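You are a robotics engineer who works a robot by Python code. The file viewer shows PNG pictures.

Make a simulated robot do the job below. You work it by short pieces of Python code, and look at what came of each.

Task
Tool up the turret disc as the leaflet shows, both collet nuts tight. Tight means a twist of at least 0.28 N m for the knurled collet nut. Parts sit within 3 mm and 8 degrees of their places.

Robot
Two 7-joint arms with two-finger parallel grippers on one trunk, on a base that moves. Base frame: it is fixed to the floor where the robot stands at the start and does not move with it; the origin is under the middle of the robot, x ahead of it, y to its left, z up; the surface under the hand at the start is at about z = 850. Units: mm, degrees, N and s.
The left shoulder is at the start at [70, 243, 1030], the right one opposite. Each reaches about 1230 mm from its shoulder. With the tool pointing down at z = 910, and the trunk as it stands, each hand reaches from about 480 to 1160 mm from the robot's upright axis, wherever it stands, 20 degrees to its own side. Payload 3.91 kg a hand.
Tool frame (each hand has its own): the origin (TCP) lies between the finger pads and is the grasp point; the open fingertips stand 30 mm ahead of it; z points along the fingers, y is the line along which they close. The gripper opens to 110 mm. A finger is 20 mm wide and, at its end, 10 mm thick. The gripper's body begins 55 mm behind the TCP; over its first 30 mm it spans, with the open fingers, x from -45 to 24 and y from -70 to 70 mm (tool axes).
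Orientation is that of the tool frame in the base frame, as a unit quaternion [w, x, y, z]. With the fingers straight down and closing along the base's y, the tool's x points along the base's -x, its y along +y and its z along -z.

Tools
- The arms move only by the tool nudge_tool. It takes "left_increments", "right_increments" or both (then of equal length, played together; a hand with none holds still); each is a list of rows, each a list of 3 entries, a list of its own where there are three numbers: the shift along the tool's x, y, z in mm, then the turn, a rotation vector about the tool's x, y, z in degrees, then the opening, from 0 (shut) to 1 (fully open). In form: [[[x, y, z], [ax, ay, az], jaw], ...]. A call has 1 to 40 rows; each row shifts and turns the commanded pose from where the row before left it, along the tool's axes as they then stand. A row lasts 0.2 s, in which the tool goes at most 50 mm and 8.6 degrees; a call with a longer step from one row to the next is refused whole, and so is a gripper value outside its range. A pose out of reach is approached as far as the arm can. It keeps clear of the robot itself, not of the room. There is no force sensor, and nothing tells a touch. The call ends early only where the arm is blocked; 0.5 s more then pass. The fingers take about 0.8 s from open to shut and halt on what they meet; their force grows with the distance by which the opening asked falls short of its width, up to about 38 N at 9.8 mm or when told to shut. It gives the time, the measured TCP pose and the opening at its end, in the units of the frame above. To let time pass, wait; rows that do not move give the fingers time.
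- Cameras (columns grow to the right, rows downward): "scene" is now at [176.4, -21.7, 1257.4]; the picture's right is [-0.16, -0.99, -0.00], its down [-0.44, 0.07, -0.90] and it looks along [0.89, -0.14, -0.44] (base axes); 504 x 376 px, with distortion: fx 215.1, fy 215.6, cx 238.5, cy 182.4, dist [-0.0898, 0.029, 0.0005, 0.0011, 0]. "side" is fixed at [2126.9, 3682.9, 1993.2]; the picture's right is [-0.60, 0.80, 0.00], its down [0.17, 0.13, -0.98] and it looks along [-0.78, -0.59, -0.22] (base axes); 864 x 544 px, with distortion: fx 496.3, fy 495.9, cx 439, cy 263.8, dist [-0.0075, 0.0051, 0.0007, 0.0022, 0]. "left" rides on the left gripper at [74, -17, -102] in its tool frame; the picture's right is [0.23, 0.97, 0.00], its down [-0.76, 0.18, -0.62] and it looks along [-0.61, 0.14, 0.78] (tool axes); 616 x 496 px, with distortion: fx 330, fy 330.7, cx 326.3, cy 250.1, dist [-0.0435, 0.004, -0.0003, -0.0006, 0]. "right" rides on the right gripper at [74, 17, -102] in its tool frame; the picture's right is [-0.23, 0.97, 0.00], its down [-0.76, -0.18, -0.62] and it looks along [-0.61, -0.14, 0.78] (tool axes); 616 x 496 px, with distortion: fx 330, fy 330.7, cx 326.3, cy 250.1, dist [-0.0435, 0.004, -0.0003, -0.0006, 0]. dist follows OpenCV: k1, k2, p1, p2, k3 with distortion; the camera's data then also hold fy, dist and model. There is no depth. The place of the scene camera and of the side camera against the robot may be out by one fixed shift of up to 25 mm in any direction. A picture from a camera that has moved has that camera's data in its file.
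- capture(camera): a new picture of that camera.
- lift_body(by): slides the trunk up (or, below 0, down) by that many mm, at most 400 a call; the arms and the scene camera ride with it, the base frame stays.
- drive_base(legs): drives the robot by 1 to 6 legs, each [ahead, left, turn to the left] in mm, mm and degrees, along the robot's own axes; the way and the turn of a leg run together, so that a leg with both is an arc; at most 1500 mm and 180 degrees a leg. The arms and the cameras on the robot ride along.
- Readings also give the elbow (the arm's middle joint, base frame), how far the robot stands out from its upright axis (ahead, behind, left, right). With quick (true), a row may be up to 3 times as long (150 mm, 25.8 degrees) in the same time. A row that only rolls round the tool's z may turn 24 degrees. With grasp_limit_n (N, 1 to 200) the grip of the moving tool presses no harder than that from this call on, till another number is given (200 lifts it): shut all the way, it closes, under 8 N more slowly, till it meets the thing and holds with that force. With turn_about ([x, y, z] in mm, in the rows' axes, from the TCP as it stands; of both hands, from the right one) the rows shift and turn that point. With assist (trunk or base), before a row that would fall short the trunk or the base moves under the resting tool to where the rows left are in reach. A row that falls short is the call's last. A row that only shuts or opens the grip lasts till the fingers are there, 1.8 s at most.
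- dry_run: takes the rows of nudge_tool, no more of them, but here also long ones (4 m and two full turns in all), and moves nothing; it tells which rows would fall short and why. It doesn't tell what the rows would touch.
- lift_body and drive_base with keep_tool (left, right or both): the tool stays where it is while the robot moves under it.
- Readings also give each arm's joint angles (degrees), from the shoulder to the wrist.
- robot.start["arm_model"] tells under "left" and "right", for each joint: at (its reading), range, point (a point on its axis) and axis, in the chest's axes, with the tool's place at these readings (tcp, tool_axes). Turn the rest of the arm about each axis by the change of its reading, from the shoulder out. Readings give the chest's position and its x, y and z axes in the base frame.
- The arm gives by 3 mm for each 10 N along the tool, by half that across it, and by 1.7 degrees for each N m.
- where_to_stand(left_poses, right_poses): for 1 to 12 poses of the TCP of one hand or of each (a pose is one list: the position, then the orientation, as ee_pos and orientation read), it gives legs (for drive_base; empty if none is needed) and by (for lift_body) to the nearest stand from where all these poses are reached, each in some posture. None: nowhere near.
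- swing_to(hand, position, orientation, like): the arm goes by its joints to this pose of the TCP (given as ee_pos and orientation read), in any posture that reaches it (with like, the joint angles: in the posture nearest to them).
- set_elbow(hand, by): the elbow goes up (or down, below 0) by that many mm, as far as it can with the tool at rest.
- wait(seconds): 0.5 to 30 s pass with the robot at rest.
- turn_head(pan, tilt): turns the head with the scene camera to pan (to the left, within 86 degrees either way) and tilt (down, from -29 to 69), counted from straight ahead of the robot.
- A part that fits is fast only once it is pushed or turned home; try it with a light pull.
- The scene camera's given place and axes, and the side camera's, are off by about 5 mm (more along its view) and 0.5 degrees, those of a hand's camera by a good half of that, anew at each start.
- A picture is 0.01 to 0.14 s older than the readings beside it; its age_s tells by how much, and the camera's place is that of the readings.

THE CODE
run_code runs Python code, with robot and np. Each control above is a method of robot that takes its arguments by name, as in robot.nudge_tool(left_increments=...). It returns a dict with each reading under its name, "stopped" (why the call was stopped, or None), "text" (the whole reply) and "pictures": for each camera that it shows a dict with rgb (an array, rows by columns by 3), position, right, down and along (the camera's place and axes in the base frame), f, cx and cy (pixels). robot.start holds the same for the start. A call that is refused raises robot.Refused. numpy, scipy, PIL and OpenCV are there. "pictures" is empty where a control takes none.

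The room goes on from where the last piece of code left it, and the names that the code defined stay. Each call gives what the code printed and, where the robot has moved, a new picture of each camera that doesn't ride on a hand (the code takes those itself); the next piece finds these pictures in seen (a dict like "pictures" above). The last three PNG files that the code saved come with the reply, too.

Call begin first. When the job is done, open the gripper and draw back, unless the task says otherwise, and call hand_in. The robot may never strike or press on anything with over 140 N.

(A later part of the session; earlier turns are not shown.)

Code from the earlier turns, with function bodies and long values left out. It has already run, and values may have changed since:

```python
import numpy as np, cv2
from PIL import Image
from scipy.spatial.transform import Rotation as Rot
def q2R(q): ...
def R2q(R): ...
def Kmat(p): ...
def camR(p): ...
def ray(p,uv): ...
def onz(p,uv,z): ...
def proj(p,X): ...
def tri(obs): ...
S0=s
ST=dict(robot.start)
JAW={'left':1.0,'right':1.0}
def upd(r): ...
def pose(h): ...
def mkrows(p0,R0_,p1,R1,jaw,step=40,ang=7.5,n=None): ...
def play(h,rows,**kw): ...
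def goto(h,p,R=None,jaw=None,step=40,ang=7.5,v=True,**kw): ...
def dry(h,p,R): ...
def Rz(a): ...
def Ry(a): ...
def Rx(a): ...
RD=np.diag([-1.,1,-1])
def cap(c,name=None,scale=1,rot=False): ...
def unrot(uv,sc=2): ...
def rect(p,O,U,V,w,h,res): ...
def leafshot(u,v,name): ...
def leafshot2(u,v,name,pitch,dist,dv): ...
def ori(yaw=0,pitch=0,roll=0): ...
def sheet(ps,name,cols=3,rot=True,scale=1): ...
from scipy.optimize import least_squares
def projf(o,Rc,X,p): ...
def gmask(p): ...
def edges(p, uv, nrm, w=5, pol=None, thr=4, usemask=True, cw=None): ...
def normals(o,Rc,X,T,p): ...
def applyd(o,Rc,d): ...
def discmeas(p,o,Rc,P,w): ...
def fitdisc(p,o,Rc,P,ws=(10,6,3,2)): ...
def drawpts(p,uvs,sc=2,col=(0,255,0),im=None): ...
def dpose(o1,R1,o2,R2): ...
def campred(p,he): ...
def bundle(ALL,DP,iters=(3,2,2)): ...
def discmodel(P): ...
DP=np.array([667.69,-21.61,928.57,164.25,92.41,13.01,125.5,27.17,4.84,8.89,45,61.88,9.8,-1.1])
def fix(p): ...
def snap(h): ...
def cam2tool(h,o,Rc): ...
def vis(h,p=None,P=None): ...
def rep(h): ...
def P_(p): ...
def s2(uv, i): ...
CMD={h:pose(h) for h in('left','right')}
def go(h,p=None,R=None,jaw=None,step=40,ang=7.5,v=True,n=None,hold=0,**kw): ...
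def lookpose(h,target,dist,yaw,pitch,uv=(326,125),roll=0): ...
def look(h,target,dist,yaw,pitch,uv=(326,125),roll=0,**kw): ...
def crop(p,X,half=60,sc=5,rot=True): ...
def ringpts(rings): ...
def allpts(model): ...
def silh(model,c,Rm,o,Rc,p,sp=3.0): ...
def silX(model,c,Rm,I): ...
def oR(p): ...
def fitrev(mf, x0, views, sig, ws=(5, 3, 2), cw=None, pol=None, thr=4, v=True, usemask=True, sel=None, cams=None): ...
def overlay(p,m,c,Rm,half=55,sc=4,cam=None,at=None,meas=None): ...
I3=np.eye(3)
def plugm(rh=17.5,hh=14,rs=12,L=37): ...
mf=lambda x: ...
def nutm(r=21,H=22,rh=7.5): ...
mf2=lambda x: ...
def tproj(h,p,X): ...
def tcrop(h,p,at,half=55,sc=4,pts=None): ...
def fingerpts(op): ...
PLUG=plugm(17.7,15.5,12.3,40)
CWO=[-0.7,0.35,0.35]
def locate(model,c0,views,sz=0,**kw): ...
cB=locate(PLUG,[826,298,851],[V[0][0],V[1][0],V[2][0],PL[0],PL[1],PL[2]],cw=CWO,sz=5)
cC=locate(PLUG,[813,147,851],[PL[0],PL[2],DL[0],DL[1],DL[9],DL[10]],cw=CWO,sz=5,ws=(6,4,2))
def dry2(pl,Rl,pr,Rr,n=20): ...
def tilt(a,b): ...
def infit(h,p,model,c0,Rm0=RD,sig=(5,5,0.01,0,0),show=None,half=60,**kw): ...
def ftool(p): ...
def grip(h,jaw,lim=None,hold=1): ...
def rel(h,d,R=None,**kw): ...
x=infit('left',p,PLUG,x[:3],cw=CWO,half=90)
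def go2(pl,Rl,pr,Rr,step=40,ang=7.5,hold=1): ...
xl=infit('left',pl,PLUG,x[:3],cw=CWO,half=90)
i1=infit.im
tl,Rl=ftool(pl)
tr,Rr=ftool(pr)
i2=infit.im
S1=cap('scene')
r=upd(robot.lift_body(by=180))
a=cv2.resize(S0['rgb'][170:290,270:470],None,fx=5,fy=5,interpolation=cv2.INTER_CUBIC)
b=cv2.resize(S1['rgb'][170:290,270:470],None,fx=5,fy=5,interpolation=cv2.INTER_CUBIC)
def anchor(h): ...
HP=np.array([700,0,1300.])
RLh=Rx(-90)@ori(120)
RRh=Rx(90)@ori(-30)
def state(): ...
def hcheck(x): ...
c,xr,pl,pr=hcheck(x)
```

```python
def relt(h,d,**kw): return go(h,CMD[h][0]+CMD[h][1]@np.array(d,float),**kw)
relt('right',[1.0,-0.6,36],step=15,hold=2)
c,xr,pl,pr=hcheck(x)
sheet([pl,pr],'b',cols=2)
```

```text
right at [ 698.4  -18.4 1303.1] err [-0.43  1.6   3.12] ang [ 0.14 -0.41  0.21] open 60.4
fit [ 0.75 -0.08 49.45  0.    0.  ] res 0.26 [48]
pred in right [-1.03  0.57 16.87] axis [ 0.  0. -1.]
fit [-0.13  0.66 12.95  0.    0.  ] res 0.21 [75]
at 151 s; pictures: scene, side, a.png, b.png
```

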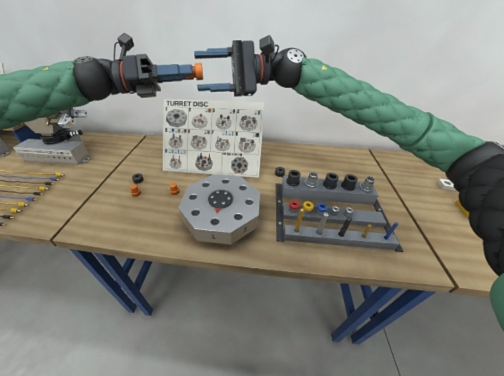

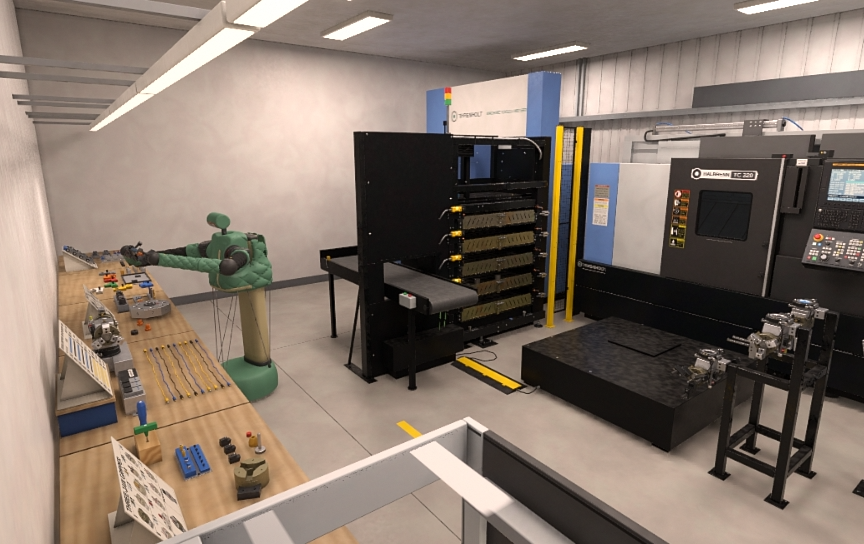

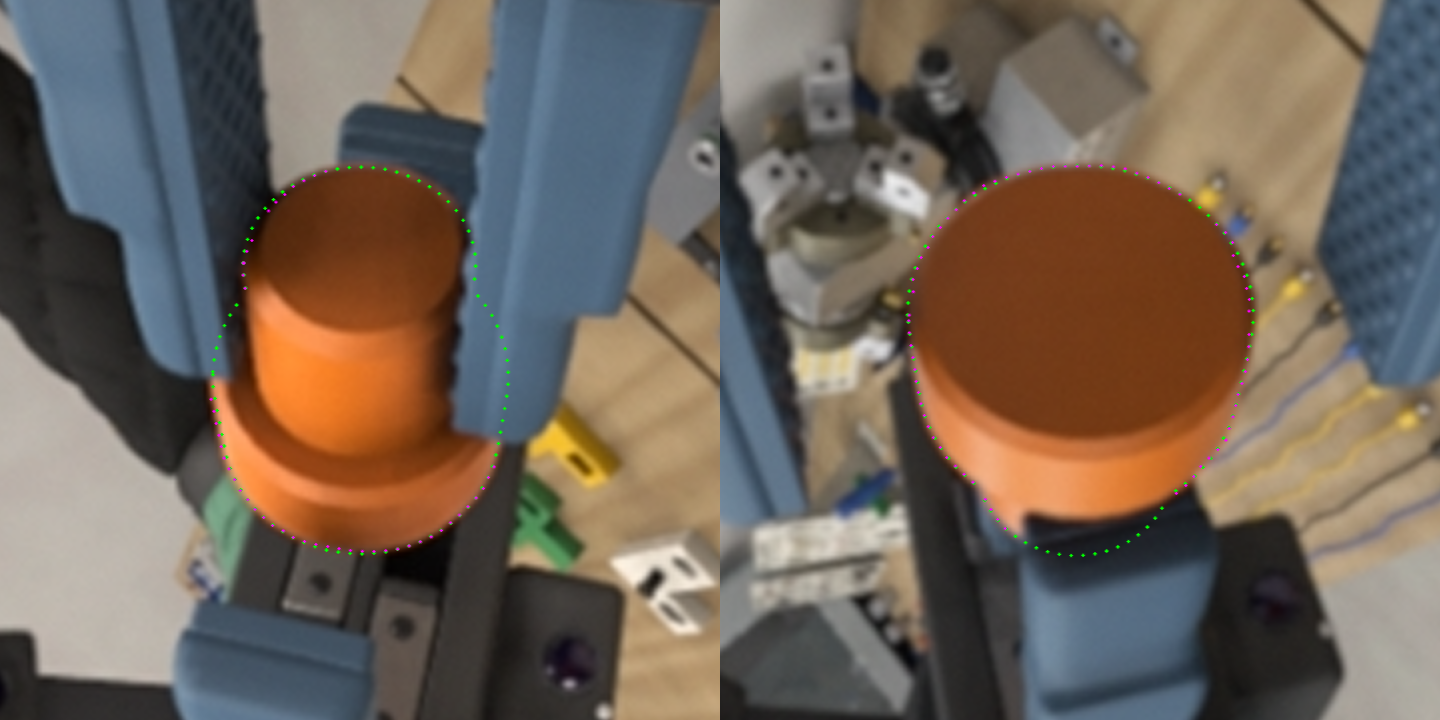

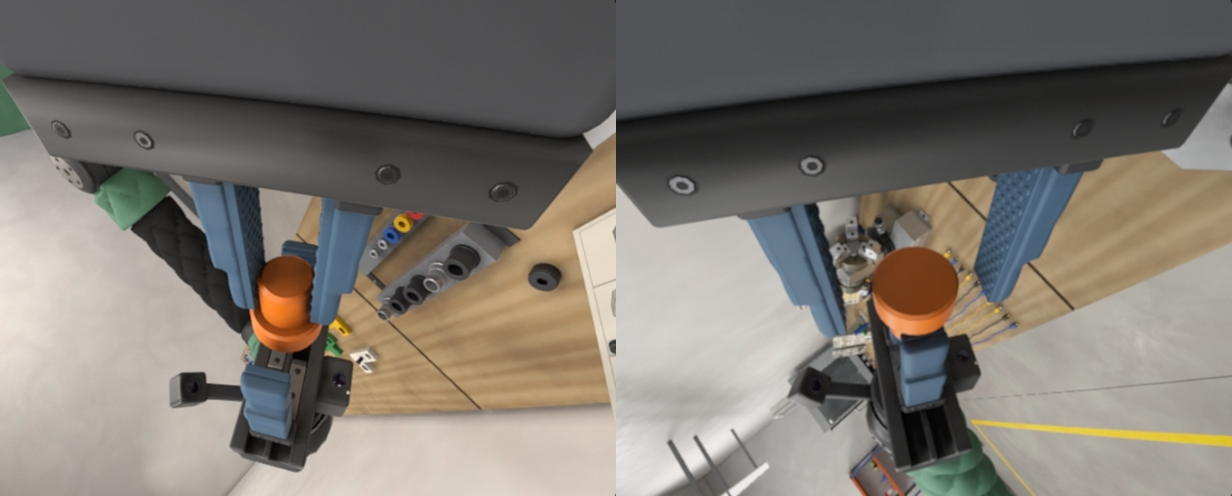

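```python
relt('right',[-0.3,0.5,-1.2],hold=1)
grip('right',0.42);grip('right',0,20)
grip('left',0.5)
grip('right',0,200)
relt('left',[0,0,-50],step=20,hold=1)
pr=snap('right');pl=snap('left')
xr=infit('right',pr,PLUG,[0,0,14],Rm0=I3,cw=CWO,half=90,ws=(6,4,2),sig=(5,5,5,5,5));i2=infit.im
tl,Rl=ftool(pl);tr,Rr=ftool(pr)
c=Rl.T@(tr+Rr@xr[:3]-tl);print(c)
xl=infit('left',pl,PLUG,c,Rm0=Rl.T@Rr,cw=CWO,half=90,ws=(6,4,2),sig=(5,5,5,5,5));i1=infit.im
sheet([i1,i2],'a',cols=2)
```

```text
right at [ 698.4  -18.6 1303.1] err [-0.94  2.6   2.84] ang [ 0.14 -0.41  0.21] open 60.4
right opening 46.3 err [-1.24  2.6   2.74]
right opening 34.9 err [-1.14  3.2   3.04]
left opening 54.5 err [-2.3 -1.3  2.3]
right opening 34.5 err [-1.94  2.1   1.14]
left at [ 698.3  100.  1301.4] err [-1.7  0.5  1.4] ang [-0.12 -0.16  0.21] open 54.5
fit [ 0.53  0.76 13.92 -0.34 -0.25] res 0.23 [49]
[  0.97   1.68 104.74]
fit [ 2.27 -0.66 94.9  -0.31 -1.73] res 0.15 [58]
at 157 s; pictures: scene, side, a.png
```

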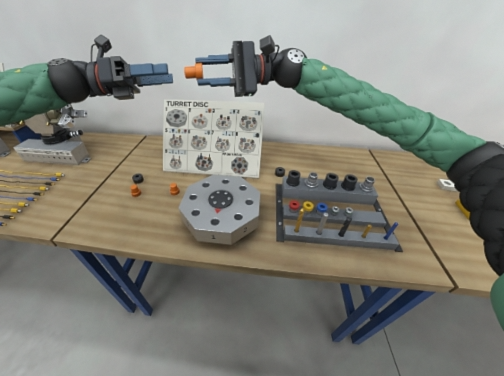

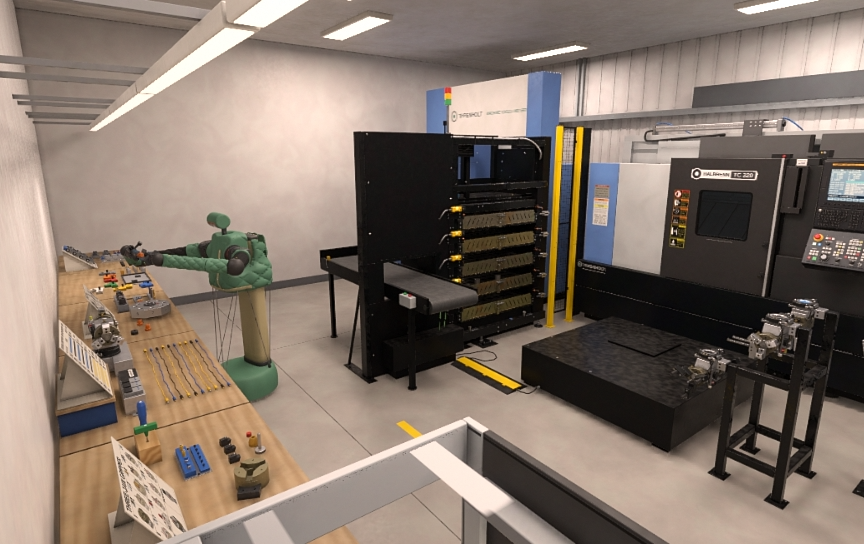

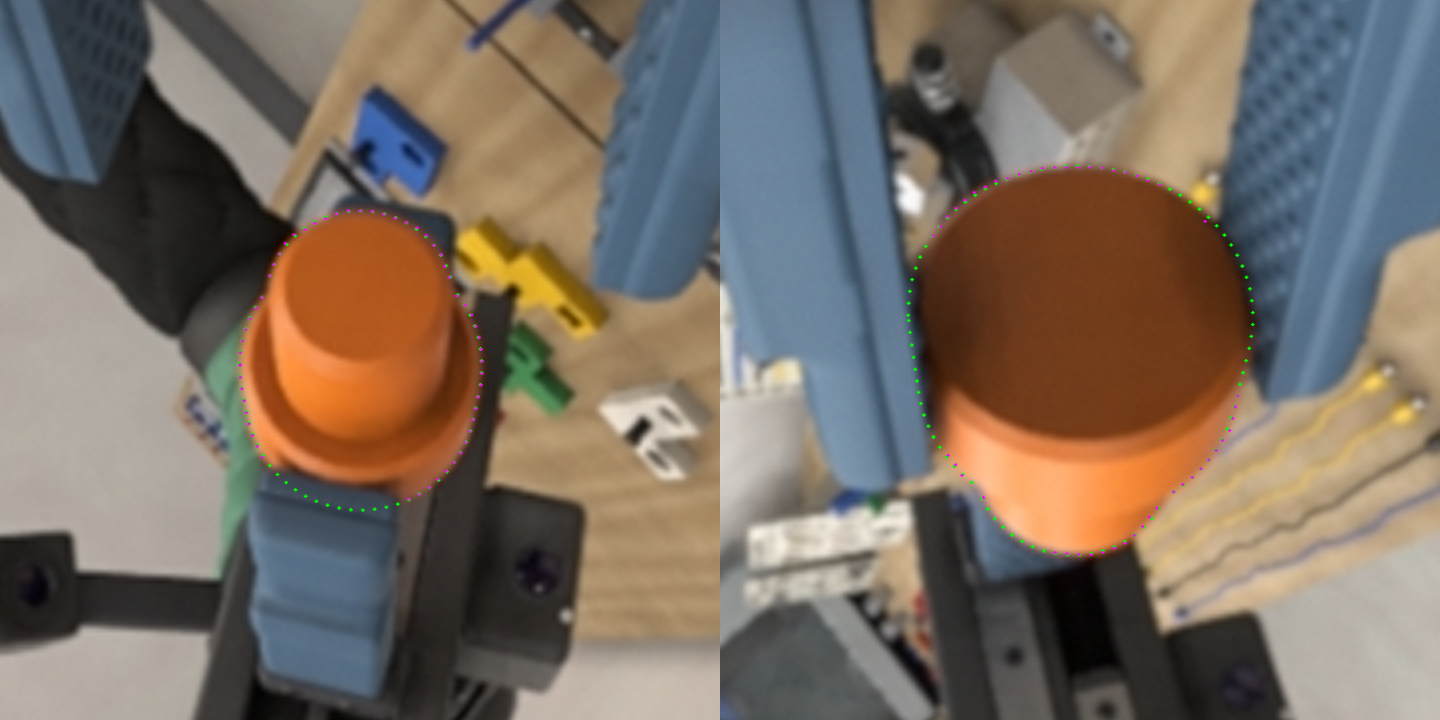

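```python
def station(k,z=None):
    a=np.radians(DP[3]+45*(k-1));return np.array([DP[0]+DP[4]*np.cos(a),DP[1]+DP[4]*np.sin(a),DP[2] if z is None else z])
for k in range(1,9): print(k,station(k))
OCC=[]   # occluders on the disc: (model, c)
def occmask(p,o,Rc,items):
    m=np.zeros(p['rgb'].shape[:2],np.uint8)
    for model,c,Rm in items:
        for pc in model['pieces']:
            X=ringpts(pc)@Rm.T+c
            Xc=(X-o)@Rc
            if Xc[:,2].min()<10 or np.abs(Xc[:,:2]/Xc[:,2:]).max()>2.5: continue
            cv2.fillConvexPoly(m,cv2.convexHull(projf(o,Rc,X,p).astype(np.int32)),1)
    return cv2.dilate(m,np.ones((9,9),np.uint8))
HELD={'left':None,'right':None}
def fitdisc2(p,ws=(4,2,2)):
    o0,R0_=p['o'],p['R'];X,T,K=discmodel(DP);d=np.zeros(6)
    items=list(OCC);h=p['h']
    if HELD[h] is not None:
        t,Rt=cam2tool(h,o0,R0_);m,c,Rm=HELD[h];items.append((m,t+Rt@c,Rt@Rm))
    om=occmask(p,o0,R0_,items)
    for w in ws:
        o,Rc=applyd(o0,R0_,d);q,n,ok=discmeas(p,o,Rc,DP,w)
        ok&=om[np.clip(q[:,1],0,495).astype(int),np.clip(q[:,0],0,615).astype(int)]==0
        Xc=(X-o)@Rc;ok&=(Xc[:,2]>20)&(np.abs(Xc[:,:2]/Xc[:,2:]).max(1)<1.3)
        s=w/5
        def f(d):
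            r=((projf(*applyd(o0,R0_,d),X[ok],p)-q[ok])*n[ok]).sum(1)
            return np.r_[np.sign(r)*np.sqrt(s*s*np.log1p(r*r/s/s)),d[:3]*1.5,d[3:]*15]
        r=least_squares(f,d);d=r.x
    p['fo'],p['fR']=applyd(o0,R0_,d);p['dq']=q[ok]
    return np.median(abs(r.fun[:-6])),ok.sum(),d
def vis(h,v=False):
    p=snap(h);e,nn,d=fitdisc2(p);t,Rt=ftool(p)
    if v or e>0.35 or nn<60: print('vis',t,'res',round(e,2),nn,d)
    return t,Rt,p
def servo(h,pt,target,R,tol=0.35,it=4,useVis=True):
    # bring tool point pt to target
    for i in range(it+1):
        if useVis: t,Rt,p=vis(h)
        else: p=snap(h);t,Rt=ftool(p)
        e=np.array(target)-(t+Rt@pt);a=Rot.from_matrix(R@Rt.T).as_rotvec(degrees=True)
        print(' servo err',e,a)
        if (np.hypot(*e[:2])<tol and abs(e[2])<1.2 and np.hypot(*a[:2])<0.4) or i==it: break
        Rn=CMD[h][1]
        if np.hypot(*a[:2])>0.25: Rn=Rot.from_rotvec(np.radians(a)).as_matrix()@Rn
        go(h,CMD[h][0]+CMD[h][1]@pt+e*(1 if i==0 else 0.8)-Rn@pt,Rn,v=False,hold=2)
    return p
PLUG=plugm(18,15.7,12.5,40.3)
xr=infit('right',pr,PLUG,[0,0,16],Rm0=I3,cw=CWO,half=90,ws=(6,4,2),sig=(5,5,5,0.5,0.5))
HELD['right']=(PLUG,xr[:3],I3)
tip=np.array([-1.0,0.2,xr[2]+40.3])
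go2([760,300,1150],ori(0),station(2,1120),ori(10));state()
go('right',station(2,DP[2]+5)-ori(10)@tip,ori(10),step=25,hold=2);state()
p=servo('right',tip,station(2,DP[2]+5),ori(10))
def showdisc(p,name='a',k=None):
    X,T,K=discmodel(DP);o,Rc=oR(p);Xc=(X-o)@Rc;g=(Xc[:,2]>20)&(np.abs(Xc[:,:2]/Xc[:,2:]).max(1)<1.3)
    im=drawpts(p,projf(o,Rc,X[g],p));Image.fromarray(im[:660][::-1,::-1]).save(name+'.png')
showdisc(p)
```

```text
1 [578.75   3.47 928.57]
2 [587.06 -66.76 928.57]
3 [ 642.61 -110.55  928.57]
4 [ 712.84 -102.24  928.57]
5 [756.63 -46.69 928.57]
6 [748.32  23.54 928.57]
7 [692.77  67.33 928.57]
8 [622.54  59.02 928.57]
fit [-0.68  0.46 15.83 -0.21  0.03] res 0.23 [49]
left err [-1.5   0.5   1.4   0.11 -0.11  0.  ] 54.5
right err [ 0.64  1.96  2.   -0.09 -0.24 -0.24] 34.5
L [104.9, 54.5, -95.1, 105.5, -80.5, 94.1, -129.1] [401.2, 662.7, 1305.1] R [104.7, 39.8, -93.9, 125.5, -78.4, 87.9, -104.7] [494.7, -559.7, 1332.7] chest [11.2, 1.3, 1218.2]
right at [585.4 -64.5 991.1] err [-0.71  2.63  1.4 ] ang [-0.09 -0.24 -0.24] open 34.5
L [105.2, 54.6, -95.0, 105.4, -80.2, 94.4, -129.1] [400.7, 660.9, 1302.8] R [96.8, 39.2, -100.8, 126.6, -90.4, 81.6, -102.8] [512.4, -555.3, 1259.8] chest [12.4, 1.8, 1214.2]
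 servo err [-0.21 -3.25 -1.63] [0.01 0.22 0.2 ]
 servo err [-0.34  1.29  0.22] [0.04 0.2  0.19]
 servo err [-0.52  0.1   0.35] [0.08 0.19 0.21]
 servo err [-0.44  0.17  0.07] [0.07 0.19 0.21]
 servo err [-0.41  0.14  0.11] [0.07 0.19 0.21]
at 167 s; pictures: scene, side, a.png
```

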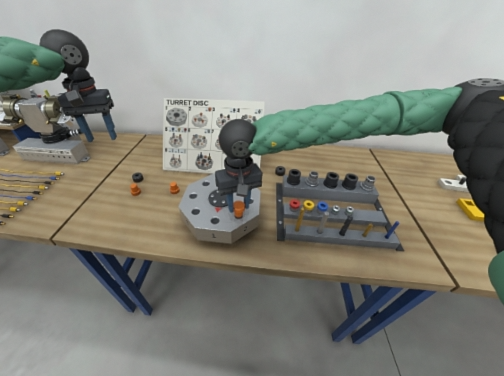

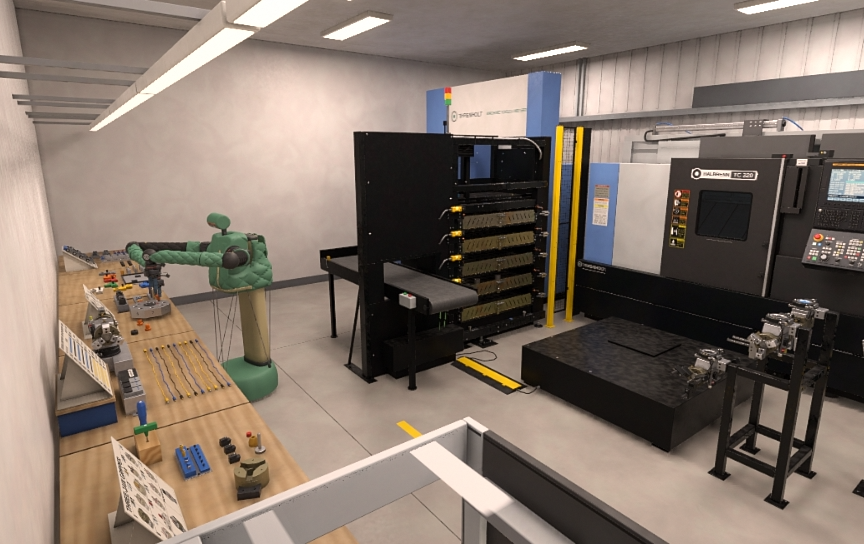

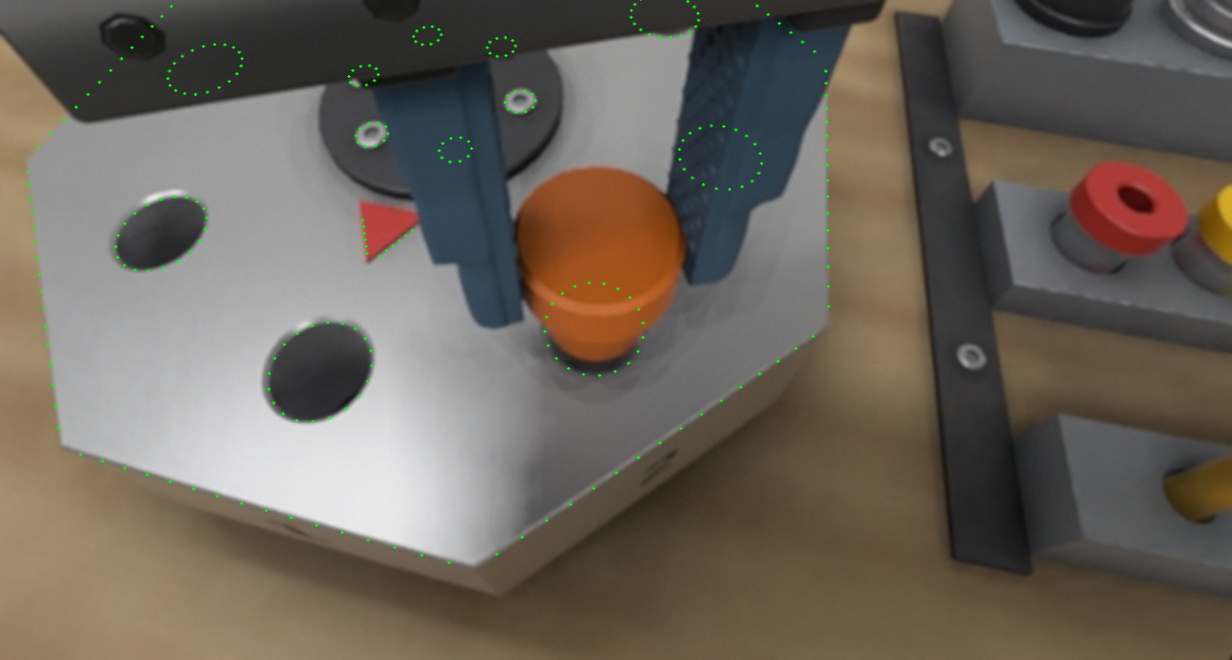

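```python
def down(h,dz,pt,tgt,step=4):
    rel(h,[0,0,-dz],step=step,hold=2,v=False)
    t,Rt,p=vis(h);e=t+Rt@pt-np.array(tgt)
    print('down',dz,'pt-tgt',e,'lag',t-CMD[h][0],'tilt',Rot.from_matrix(Rt@CMD[h][1].T).as_rotvec(degrees=True),ST[h+'_opening'])
    return e,t-CMD[h][0],p
for dz in(5,6,8,8):
    e,lag,p=down('right',dz,tip,station(2))
    x_=infit('right',p,PLUG,xr[:3],Rm0=I3,cw=CWO,sig=(1,1,5,0,0))
    if lag[2]>4.5: break
showdisc(p)
```

```text
down 5 pt-tgt [0.38 0.02 0.04] lag [1.4  2.05 1.15] tilt [-0.03 -0.23 -0.21] 34.5
fit [-0.8   0.28 15.98  0.    0.  ] res 0.14 [62]
down 6 pt-tgt [ 0.63  0.14 -5.52] lag [1.66 2.22 1.6 ] tilt [-0.07 -0.22 -0.23] 34.5
fit [-0.9   0.28 16.06  0.    0.  ] res 0.19 [61]
down 8 pt-tgt [  0.75  -0.08 -13.77] lag [1.65 1.95 1.35] tilt [-0.03 -0.35 -0.22] 34.5
fit [-0.65  0.33 15.74  0.    0.  ] res 0.17 [44]
down 8 pt-tgt [  0.85  -0.34 -21.06] lag [1.83 1.58 2.06] tilt [ 0.08 -0.27 -0.23] 34.5
fit [-0.52  0.37 15.56  0.    0.  ] res 0.12 [42]
at 171 s; pictures: scene, side, a.png
```

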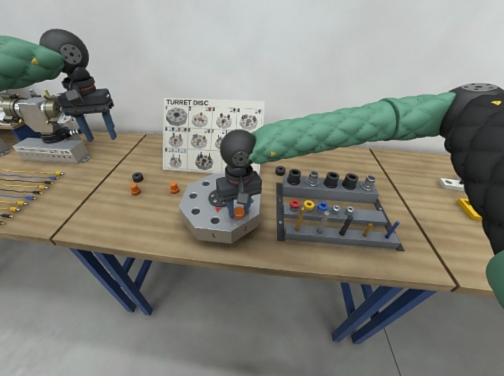

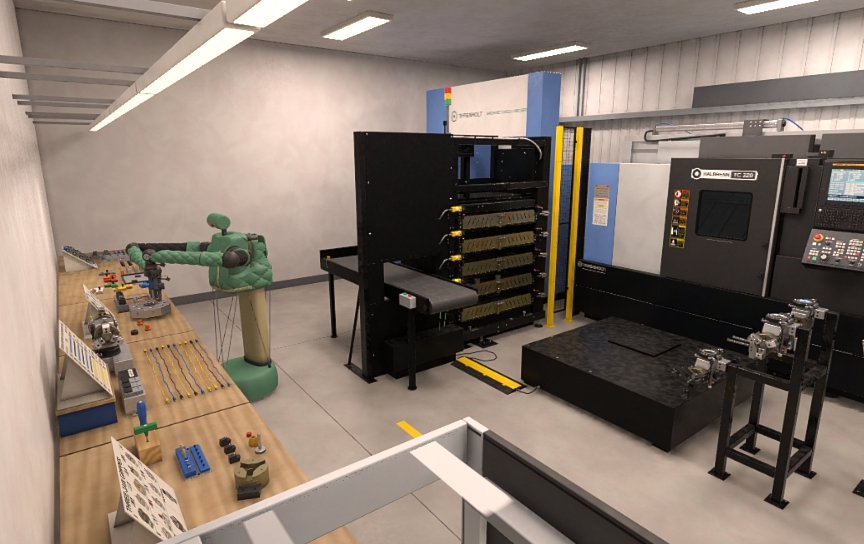

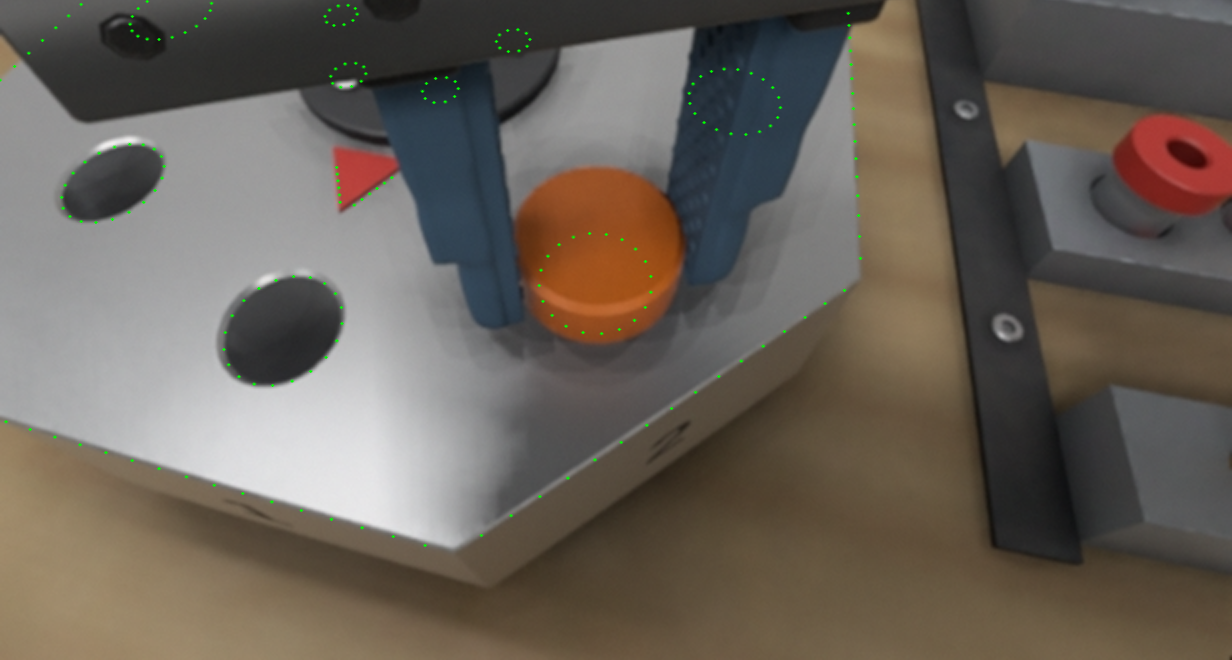

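```python
for dz in(3,3,2,2):
    e,lag,p=down('right',dz,tip,station(2),step=2)
    x_=infit('right',p,PLUG,xr[:3],Rm0=I3,cw=CWO,sig=(1,1,5,0,0))
    if lag[2]>6: break
```

```text
down 3 pt-tgt [  0.89  -0.33 -25.07] lag [1.89 1.79 1.05] tilt [-0.12 -0.25 -0.2 ] 34.5
fit [-0.61  0.32 15.64  0.    0.  ] res 0.14 [42]
down 3 pt-tgt [  0.83  -0.16 -25.11] lag [1.75 1.94 4.  ] tilt [-0.1  -0.33 -0.2 ] 34.5
fit [-0.57  0.35 15.6   0.    0.  ] res 0.12 [43]
down 2 pt-tgt [  0.79  -0.13 -25.16] lag [1.78 1.97 5.95] tilt [-0.1  -0.26 -0.19] 34.5
fit [-0.52  0.36 15.53  0.    0.  ] res 0.12 [41]
down 2 pt-tgt [  0.75  -0.07 -25.28] lag [1.8  1.98 7.84] tilt [-0.05 -0.21 -0.18] 34.5
fit [-0.55  0.33 15.58  0.    0.  ] res 0.1 [42]
at 174 s; pictures: scene, side
```

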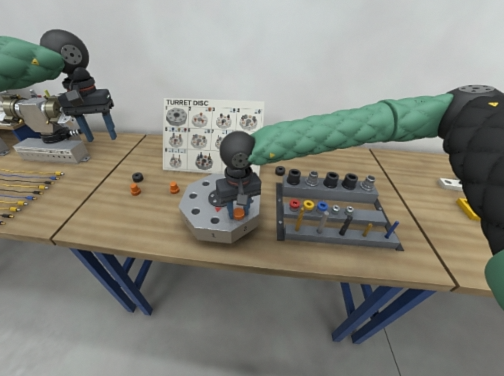

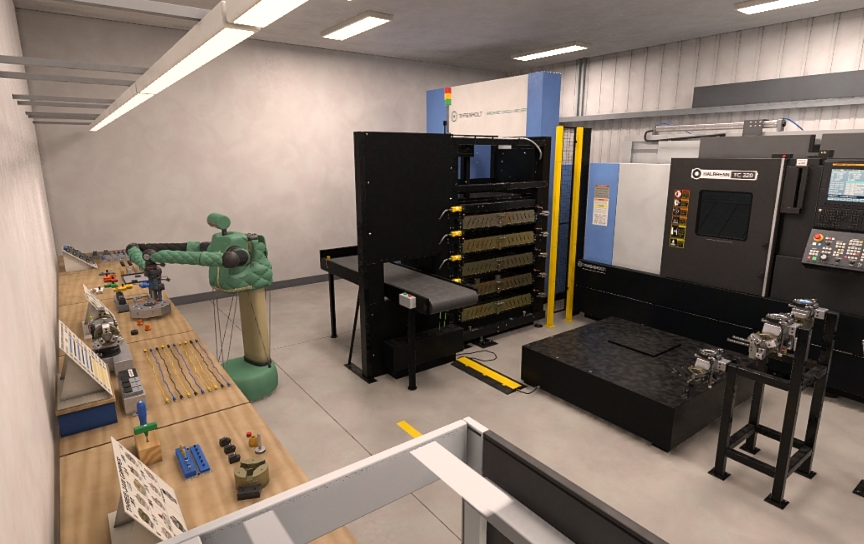

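```python
for dz in(-6.5,-2.5,6):
    e,lag,p=down('right',dz,tip,station(2),step=3)
rel('right',[0,0,3],v=False)
grip('right',0.45);HELD['right']=None
rel('right',[0,0,50],step=20,hold=1)
OCC.append((PLUG,station(2,DP[2]+15.3),RD))
t,Rt,p=vis('right',True)
mf=lambda x:(dict(pieces=PLUG['pieces'][:1]),x[:3],RD)
x_=fitrev(mf,station(2,DP[2]+15.3),[p],[0.5,0.5,5],cw=CWO);print(x_-station(2))
Image.fromarray(overlay(p,*mf(x_))).save('a.png')
```

```text
down -6.5 pt-tgt [  0.84   0.05 -25.15] lag [1.85 2.16 1.47] tilt [-0.11 -0.23 -0.2 ] 34.5
down -2.5 pt-tgt [  0.8    0.   -23.25] lag [1.85 2.06 0.87] tilt [-0.05 -0.2  -0.2 ] 34.5
down 6 pt-tgt [  0.74   0.13 -25.21] lag [1.72 2.17 4.9 ] tilt [-0.04 -0.26 -0.26] 34.5
right opening 49.5 err [0.53 4.63 1.92]
right at [ 586.7  -67.1 1011. ] err [1.83 2.03 3.42] ang [-0.08 -0.35 -0.24] open 49.5
vis [ 586.04  -68.34 1010.42] res 0.2 154 [-0.5  -0.53  0.71  0.03 -0.01 -0.01]
fit [587.28 -66.56 943.63] res 0.11 [74]
[ 0.22  0.2  15.06]
at 179 s; pictures: scene, side, a.png
```

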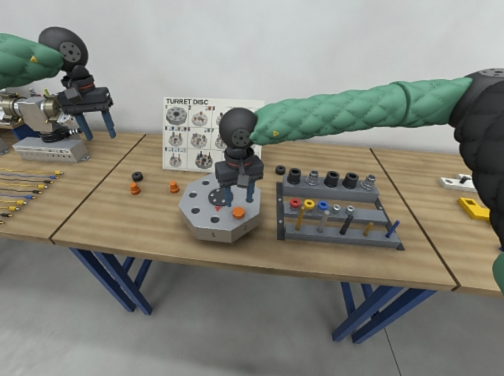

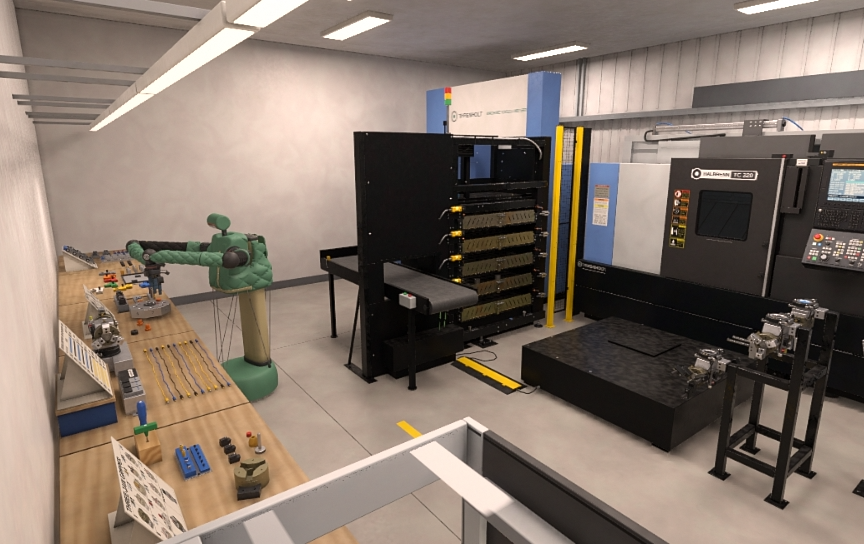

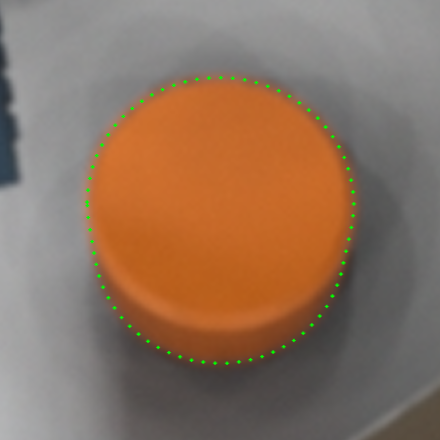

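```python
def shiftcmd(h,d,a=(0,0,0)): CMD[h]=(CMD[h][0]+np.array(d,float),Rot.from_rotvec(np.radians(a)).as_matrix()@CMD[h][1])
shiftcmd('right',[1.6,2.0,1.6],[-0.03,-0.25,-0.22])
PLUG=plugm(18,15.2,12.5,40.2)
def pickplug(c):
    go('left',[c[0],c[1],1000],ori(0),jaw=0.55,v=False)
    go('left',[c[0],c[1],935],ori(0),step=25,hold=1,v=False)
    p=snap('left');t,Rt=ftool(p)
    x=infit('left',p,PLUG,Rt.T@(c-t),cw=CWO)
    assert np.hypot(*x[:2])<6
    relt('left',[x[0],x[1],x[2]-50],step=15,hold=2)
    p=snap('left');t,Rt=ftool(p)
    x=infit('left',p,PLUG,[0,0,t[2]-851.3],cw=CWO)
    assert np.hypot(*x[:2])<2.5
    grip('left',0.33);grip('left',0,25)
    rel('left',[0,0,60],step=20,hold=1)
    p=snap('left');x=infit('left',p,PLUG,x[:3],cw=CWO,half=90,show='b')
    return x
def tohand(x):
    go2([750,280,1130],ori(0),[620,-200,1130],ori(0),hold=0)
    JAW['right']=0.55
    go2(HP+[0,x[2],0],RLh,HP-[0,56,0],RRh);state()
    return hcheck(x)
x=pickplug(cB)
c,xr,pl,pr=tohand(x)
```

```text
fit [ 1.55 -0.55 86.37  0.    0.  ] res 0.27 [76]
left at [826.5 299.2 900. ] err [1.49 1.66 1.37] ang [ 0.   -0.11  0.  ] open 60.7
fit [-0.28  0.75 48.46  0.    0.  ] res 0.33 [92]
left opening 36.9 err [1.19 1.86 1.87]
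left opening 23.5 err [1.09 1.76 1.07]
left at [825.2 299.5 961.2] err [0.19 1.96 2.57] ang [ 0.23 -0.11  0.  ] open 23.5
fit [ 0.06  0.03 48.46  0.    0.  ] res 0.1 [57]
left err [-1.2  -0.1   4.    0.46 -0.23 -0.11] 23.5
right err [ 0.5  -2.5  -0.4   0.    0.    0.34] 49.5
left err [ 0.2  -0.26  1.2   0.17  0.02  0.19] 23.5
right err [-0.3  -0.5  -2.3   0.26  0.25  0.02] 60.6
L [93.9, 53.6, -84.8, 114.8, -7.1, 28.9, -46.2] [421.2, 654.8, 1246.4] R [78.2, 52.0, -65.7, 114.9, -27.5, 32.8, -118.9] [424.6, -648.5, 1162.1] chest [10.6, 0.8, 1220.3]
fit [ 0.35 -0.06 48.46  0.    0.  ] res 0.26 [50]
pred in right [-0.18  3.66 55.15] axis [-0.  0. -1.]
fit [-0.2   3.64 53.41  0.    0.  ] res 0.15 [69]
at 195 s; pictures: scene, side, b.png, a.png
```

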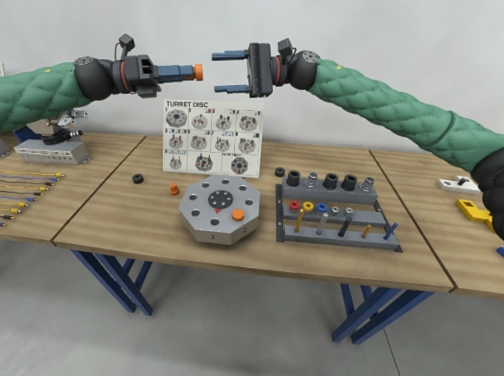

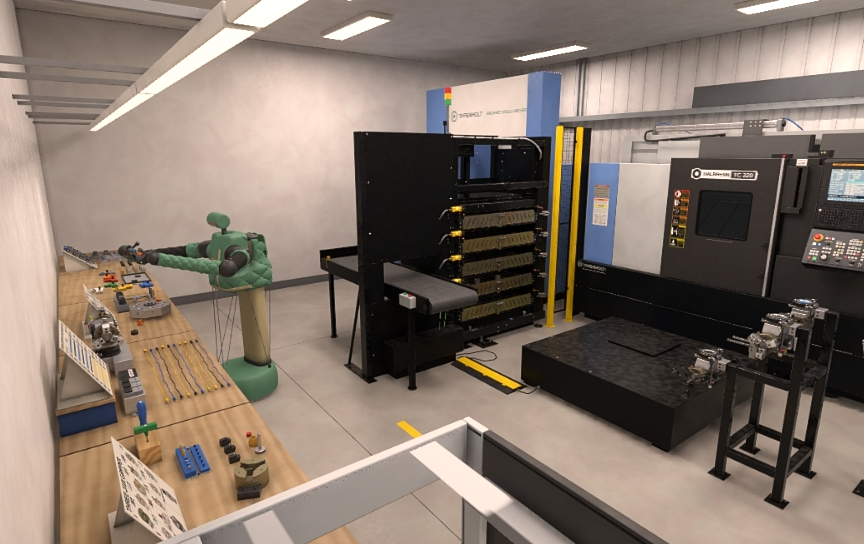

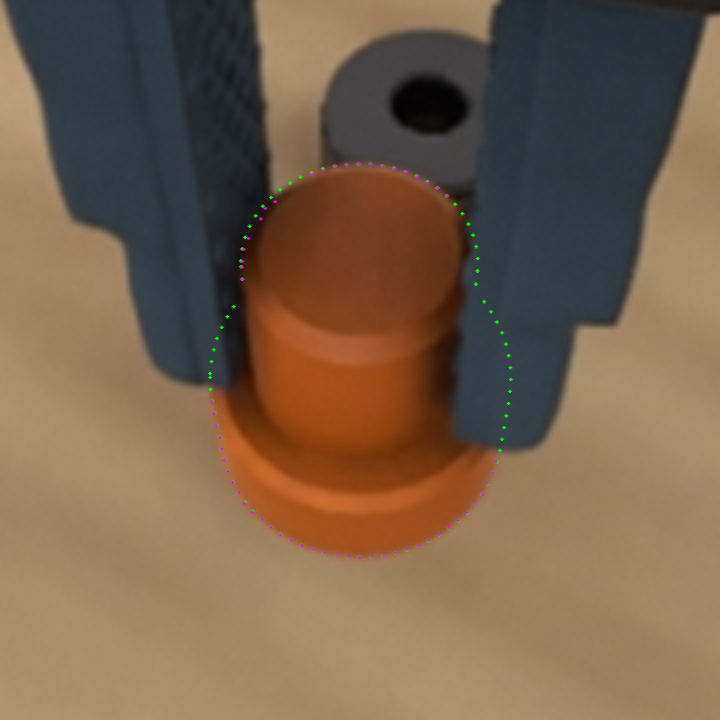

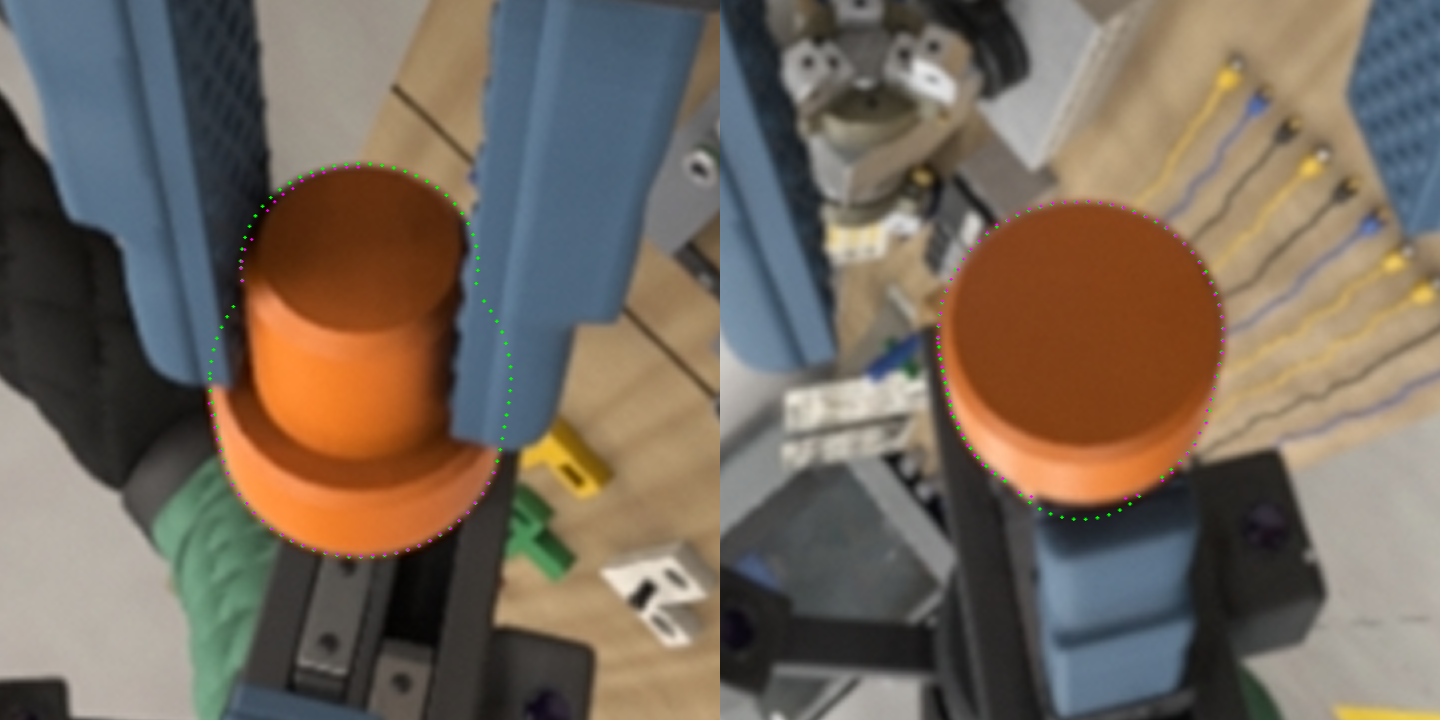

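```python
def handover(x,xr):
    relt('right',[xr[0],xr[1],xr[2]-15.8],step=15,hold=2)
    for i in range(3):
        c,xr,pl,pr=hcheck(x);e=xr[:3]-[0,0.3,15.8]
        if np.hypot(*e[:2])<1.0 and abs(e[2])<1.2: break
        relt('right',e*0.9,hold=2)
    assert np.linalg.norm(e)<2.5
    grip('right',0.42);grip('right',0,20)
    assert 32<ST['right_opening']<37
    grip('left',0.5);grip('right',0,200)
    relt('left',[0,0,-50],step=20,hold=1)
    pr=snap('right')
    xr=infit('right',pr,PLUG,[0,0,16],Rm0=I3,cw=CWO,half=90,ws=(6,4,2),sig=(5,5,5,0.5,0.5),show='b')
    HELD['right']=(PLUG,xr[:3],I3)
    return xr
def plughover(k,xr,yaw):
    tip=np.array([xr[0]-0.3,0.3,xr[2]+40.2])
    go2([760,300,1150],ori(0),station(k,1120),ori(yaw))
    go('right',station(k,DP[2]+5)-ori(yaw)@tip,ori(yaw),step=25,hold=2);state()
    p=servo('right',tip,station(k,DP[2]+5),ori(yaw),tol=0.5);showdisc(p);return tip
xr=handover(x,xr)
tip=plughover(5,xr,-90)
```

```text
right at [ 700.8  -19.8 1302.6] err [-1.19 -1.41 -0.45] ang [0.26 0.25 0.02] open 60.6
fit [ 0.29 -0.08 48.46  0.    0.  ] res 0.24 [46]
pred in right [-0.35  0.04 17.56] axis [-0.  0. -1.]
fit [ 0.07 -0.92 15.15  0.    0.  ] res 0.24 [74]
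right at [ 701.4  -19.6 1302.2] err [ 0.01 -0.63  0.07] ang [0.26 0.25 0.02] open 60.6
fit [ 0.29 -0.06 48.46  0.    0.  ] res 0.21 [46]
pred in right [-0.29  0.7  17.89] axis [-0.  0. -1.]
fit [-0.84 -0.12 15.59  0.    0.  ] res 0.23 [74]
right opening 46.4 err [-0.99  0.27 -0.73]
right opening 34.6 err [-0.89  0.37 -0.53]
left opening 54.5 err [ 0.   -1.56  1.1 ]
right opening 34.0 err [-2.09 -0.23 -0.83]
left at [ 699.5   96.3 1302.7] err [-0.5  -2.16  2.7 ] ang [ 0.2  -0.09  0.3 ] open 54.5
fit [-0.12  0.6  14.86 -0.34  0.18] res 0.17 [47]
left err [-0.7  -0.6   2.6   0.11 -0.34  0.23] 54.5
right err [ 0.87 -0.61 -0.6   0.32  0.16  0.24] 34.0
right at [756.9 -45.9 988.1] err [ 0.57  0.37 -0.53] ang [0.32 0.16 0.24] open 34.0
L [101.3, 54.5, -90.3, 105.6, -82.2, 96.4, -128.3] [409.0, 661.9, 1287.8] R [115.8, 24.4, -127.5, 103.5, -70.9, 60.3, -23.9] [532.3, -440.2, 1418.1] chest [11.9, 4.3, 1219.0]
 servo err [ 0.03 -1.09  0.8 ] [-0.27 -0.08 -0.29]
 servo err [0.   0.29 0.04] [ 0.23 -0.18  0.18]
at 210 s; pictures: scene, side, b.png, a.png
```

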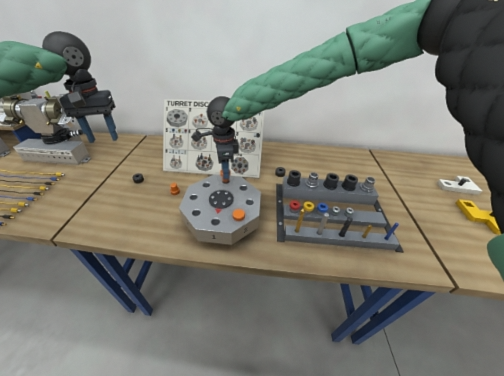

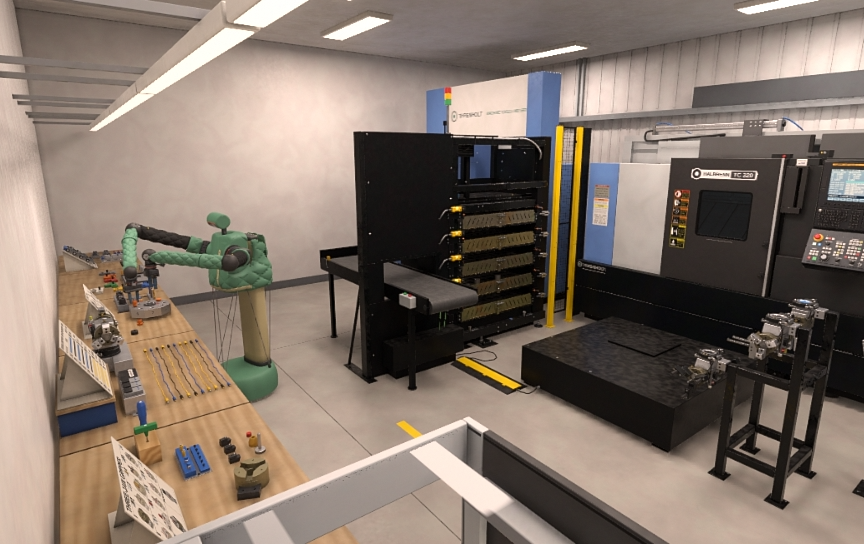

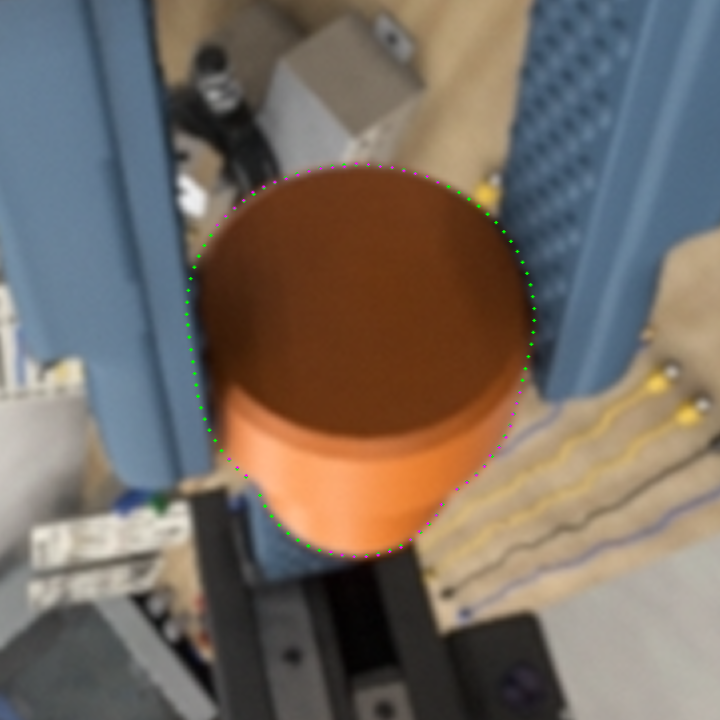

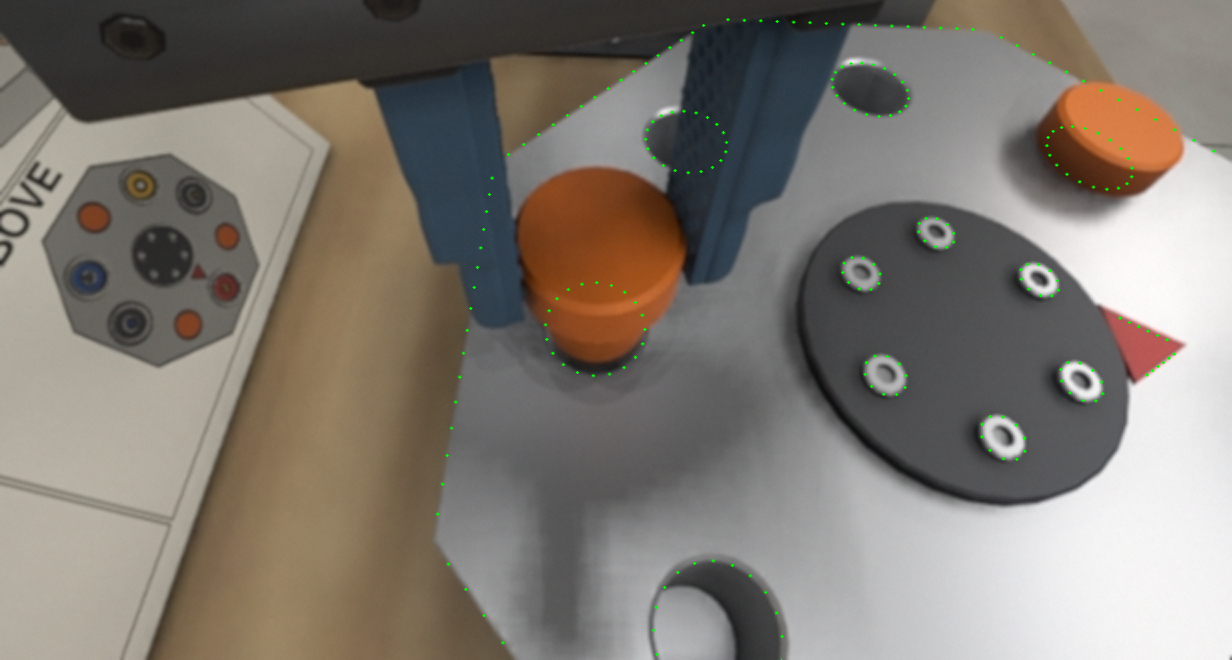

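```python
def insert(h,pt,tgt,stages,maxlag=3.0):
    t,Rt,p=vis(h);l0=t[2]-CMD[h][0][2]
    for dz in stages:
        e,lag,p=down(h,dz,pt,tgt,step=3 if dz<6 else 4)
        if lag[2]-l0>maxlag: print('contact, overtravel',round(lag[2]-l0,1));break
    return e,lag[2]-l0,p
def plugfinish(k,tip):
    e,ov,p=insert('right',tip,station(k),(10,8,8,4,3,2,2))
    assert e[2]<-23.5
    rel('right',[0,0,ov-1],v=False)
    grip('right',0.45);HELD['right']=None
    rel('right',[0,0,50],step=20,hold=1)
    OCC.append((PLUG,station(k,DP[2]+15.3),RD))
    t,Rt,p=vis('right',True)
    mf=lambda x:(dict(pieces=PLUG['pieces'][:1]),x[:3],RD)
    x_=fitrev(mf,station(k,DP[2]+15.3),[p],[0.5,0.5,5],cw=CWO);print(x_-station(k))
    Image.fromarray(overlay(p,*mf(x_))).save('c.png')
plugfinish(5,tip)
go('right',[640,-200,1130],ori(-20))
x=pickplug(cC)
c,xr,pl,pr=tohand(x)
```

```text
down 10 pt-tgt [ 0.13 -0.6  -5.39] lag [ 0.46  0.63 -1.19] tilt [-0.15  0.37  0.12] 34.0
down 8 pt-tgt [  0.07  -0.57 -13.13] lag [ 0.37  0.62 -0.93] tilt [-0.11  0.36  0.11] 34.0
down 8 pt-tgt [ -0.1   -0.68 -20.58] lag [ 0.16  0.47 -0.38] tilt [-0.07  0.3   0.02] 34.0
down 4 pt-tgt [ -0.09  -0.64 -24.56] lag [ 0.12  0.61 -0.36] tilt [-0.17  0.26  0.01] 34.0
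down 3 pt-tgt [ -0.02  -0.58 -24.74] lag [0.09 0.54 2.46] tilt [-0.03  0.15  0.08] 34.0
contact, overtravel 3.4
right opening 49.1 err [-0.09 -0.    0.22]
right at [ 755.7  -45.2 1008.3] err [-0.59  1.9  -0.48] ang [ 0.03 -0.01  0.12] open 49.1
vis [ 755.48  -45.48 1008.05] res 0.23 146 [ 0.65  0.16  0.34 -0.02  0.02  0.  ]
fit [756.6  -46.83 943.81] res 0.11 [74]
[-0.03 -0.13 15.24]
right at [ 639.3 -203.4 1130.4] err [-0.7 -3.4  0.4] ang [-0.13 -0.09  0.08] open 49.1
fit [ 1.44 -2.19 85.48  0.    0.  ] res 0.2 [75]
left at [813.2 148.7 902.4] err [1.46 2.09 2.88] ang [ 0.23 -0.34  0.23] open 60.5
fit [-0.58 -0.34 50.06  0.    0.  ] res 0.23 [90]
left opening 36.1 err [1.66 1.49 2.58]
left opening 23.5 err [1.56 1.69 2.48]
left at [812.2 147.1 960. ] err [0.46 0.49 0.48] ang [ 0.23 -0.23  0.23] open 23.5
fit [-0.92 -0.03 50.06  0.    0.  ] res 0.11 [58]
left err [-1.3  -2.3   1.4   0.11 -0.23  0.23] 23.5
right err [ 0.5   0.    0.8   0.    0.   -0.11] 49.1
left err [-0.3  -0.86 -0.9   0.08 -0.09 -0.14] 23.5
right err [ 1.3  -0.7  -2.    0.1   0.25  0.06] 60.1
L [91.8, 53.6, -82.1, 114.8, -9.7, 29.6, -44.0] [421.5, 659.1, 1235.0] R [91.6, 54.3, -82.1, 114.7, -9.0, 30.3, -134.4] [417.8, -661.8, 1233.2] chest [10.3, 0.6, 1218.1]
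fit [-0.72 -0.11 50.06  0.    0.  ] res 0.21 [49]
pred in right [ 0.69 -0.48 56.88] axis [ 0. -0. -1.]
fit [ 0.95  0.77 54.95  0.    0.  ] res 0.14 [68]
at 236 s; pictures: scene, side, c.png, b.png, a.png
```

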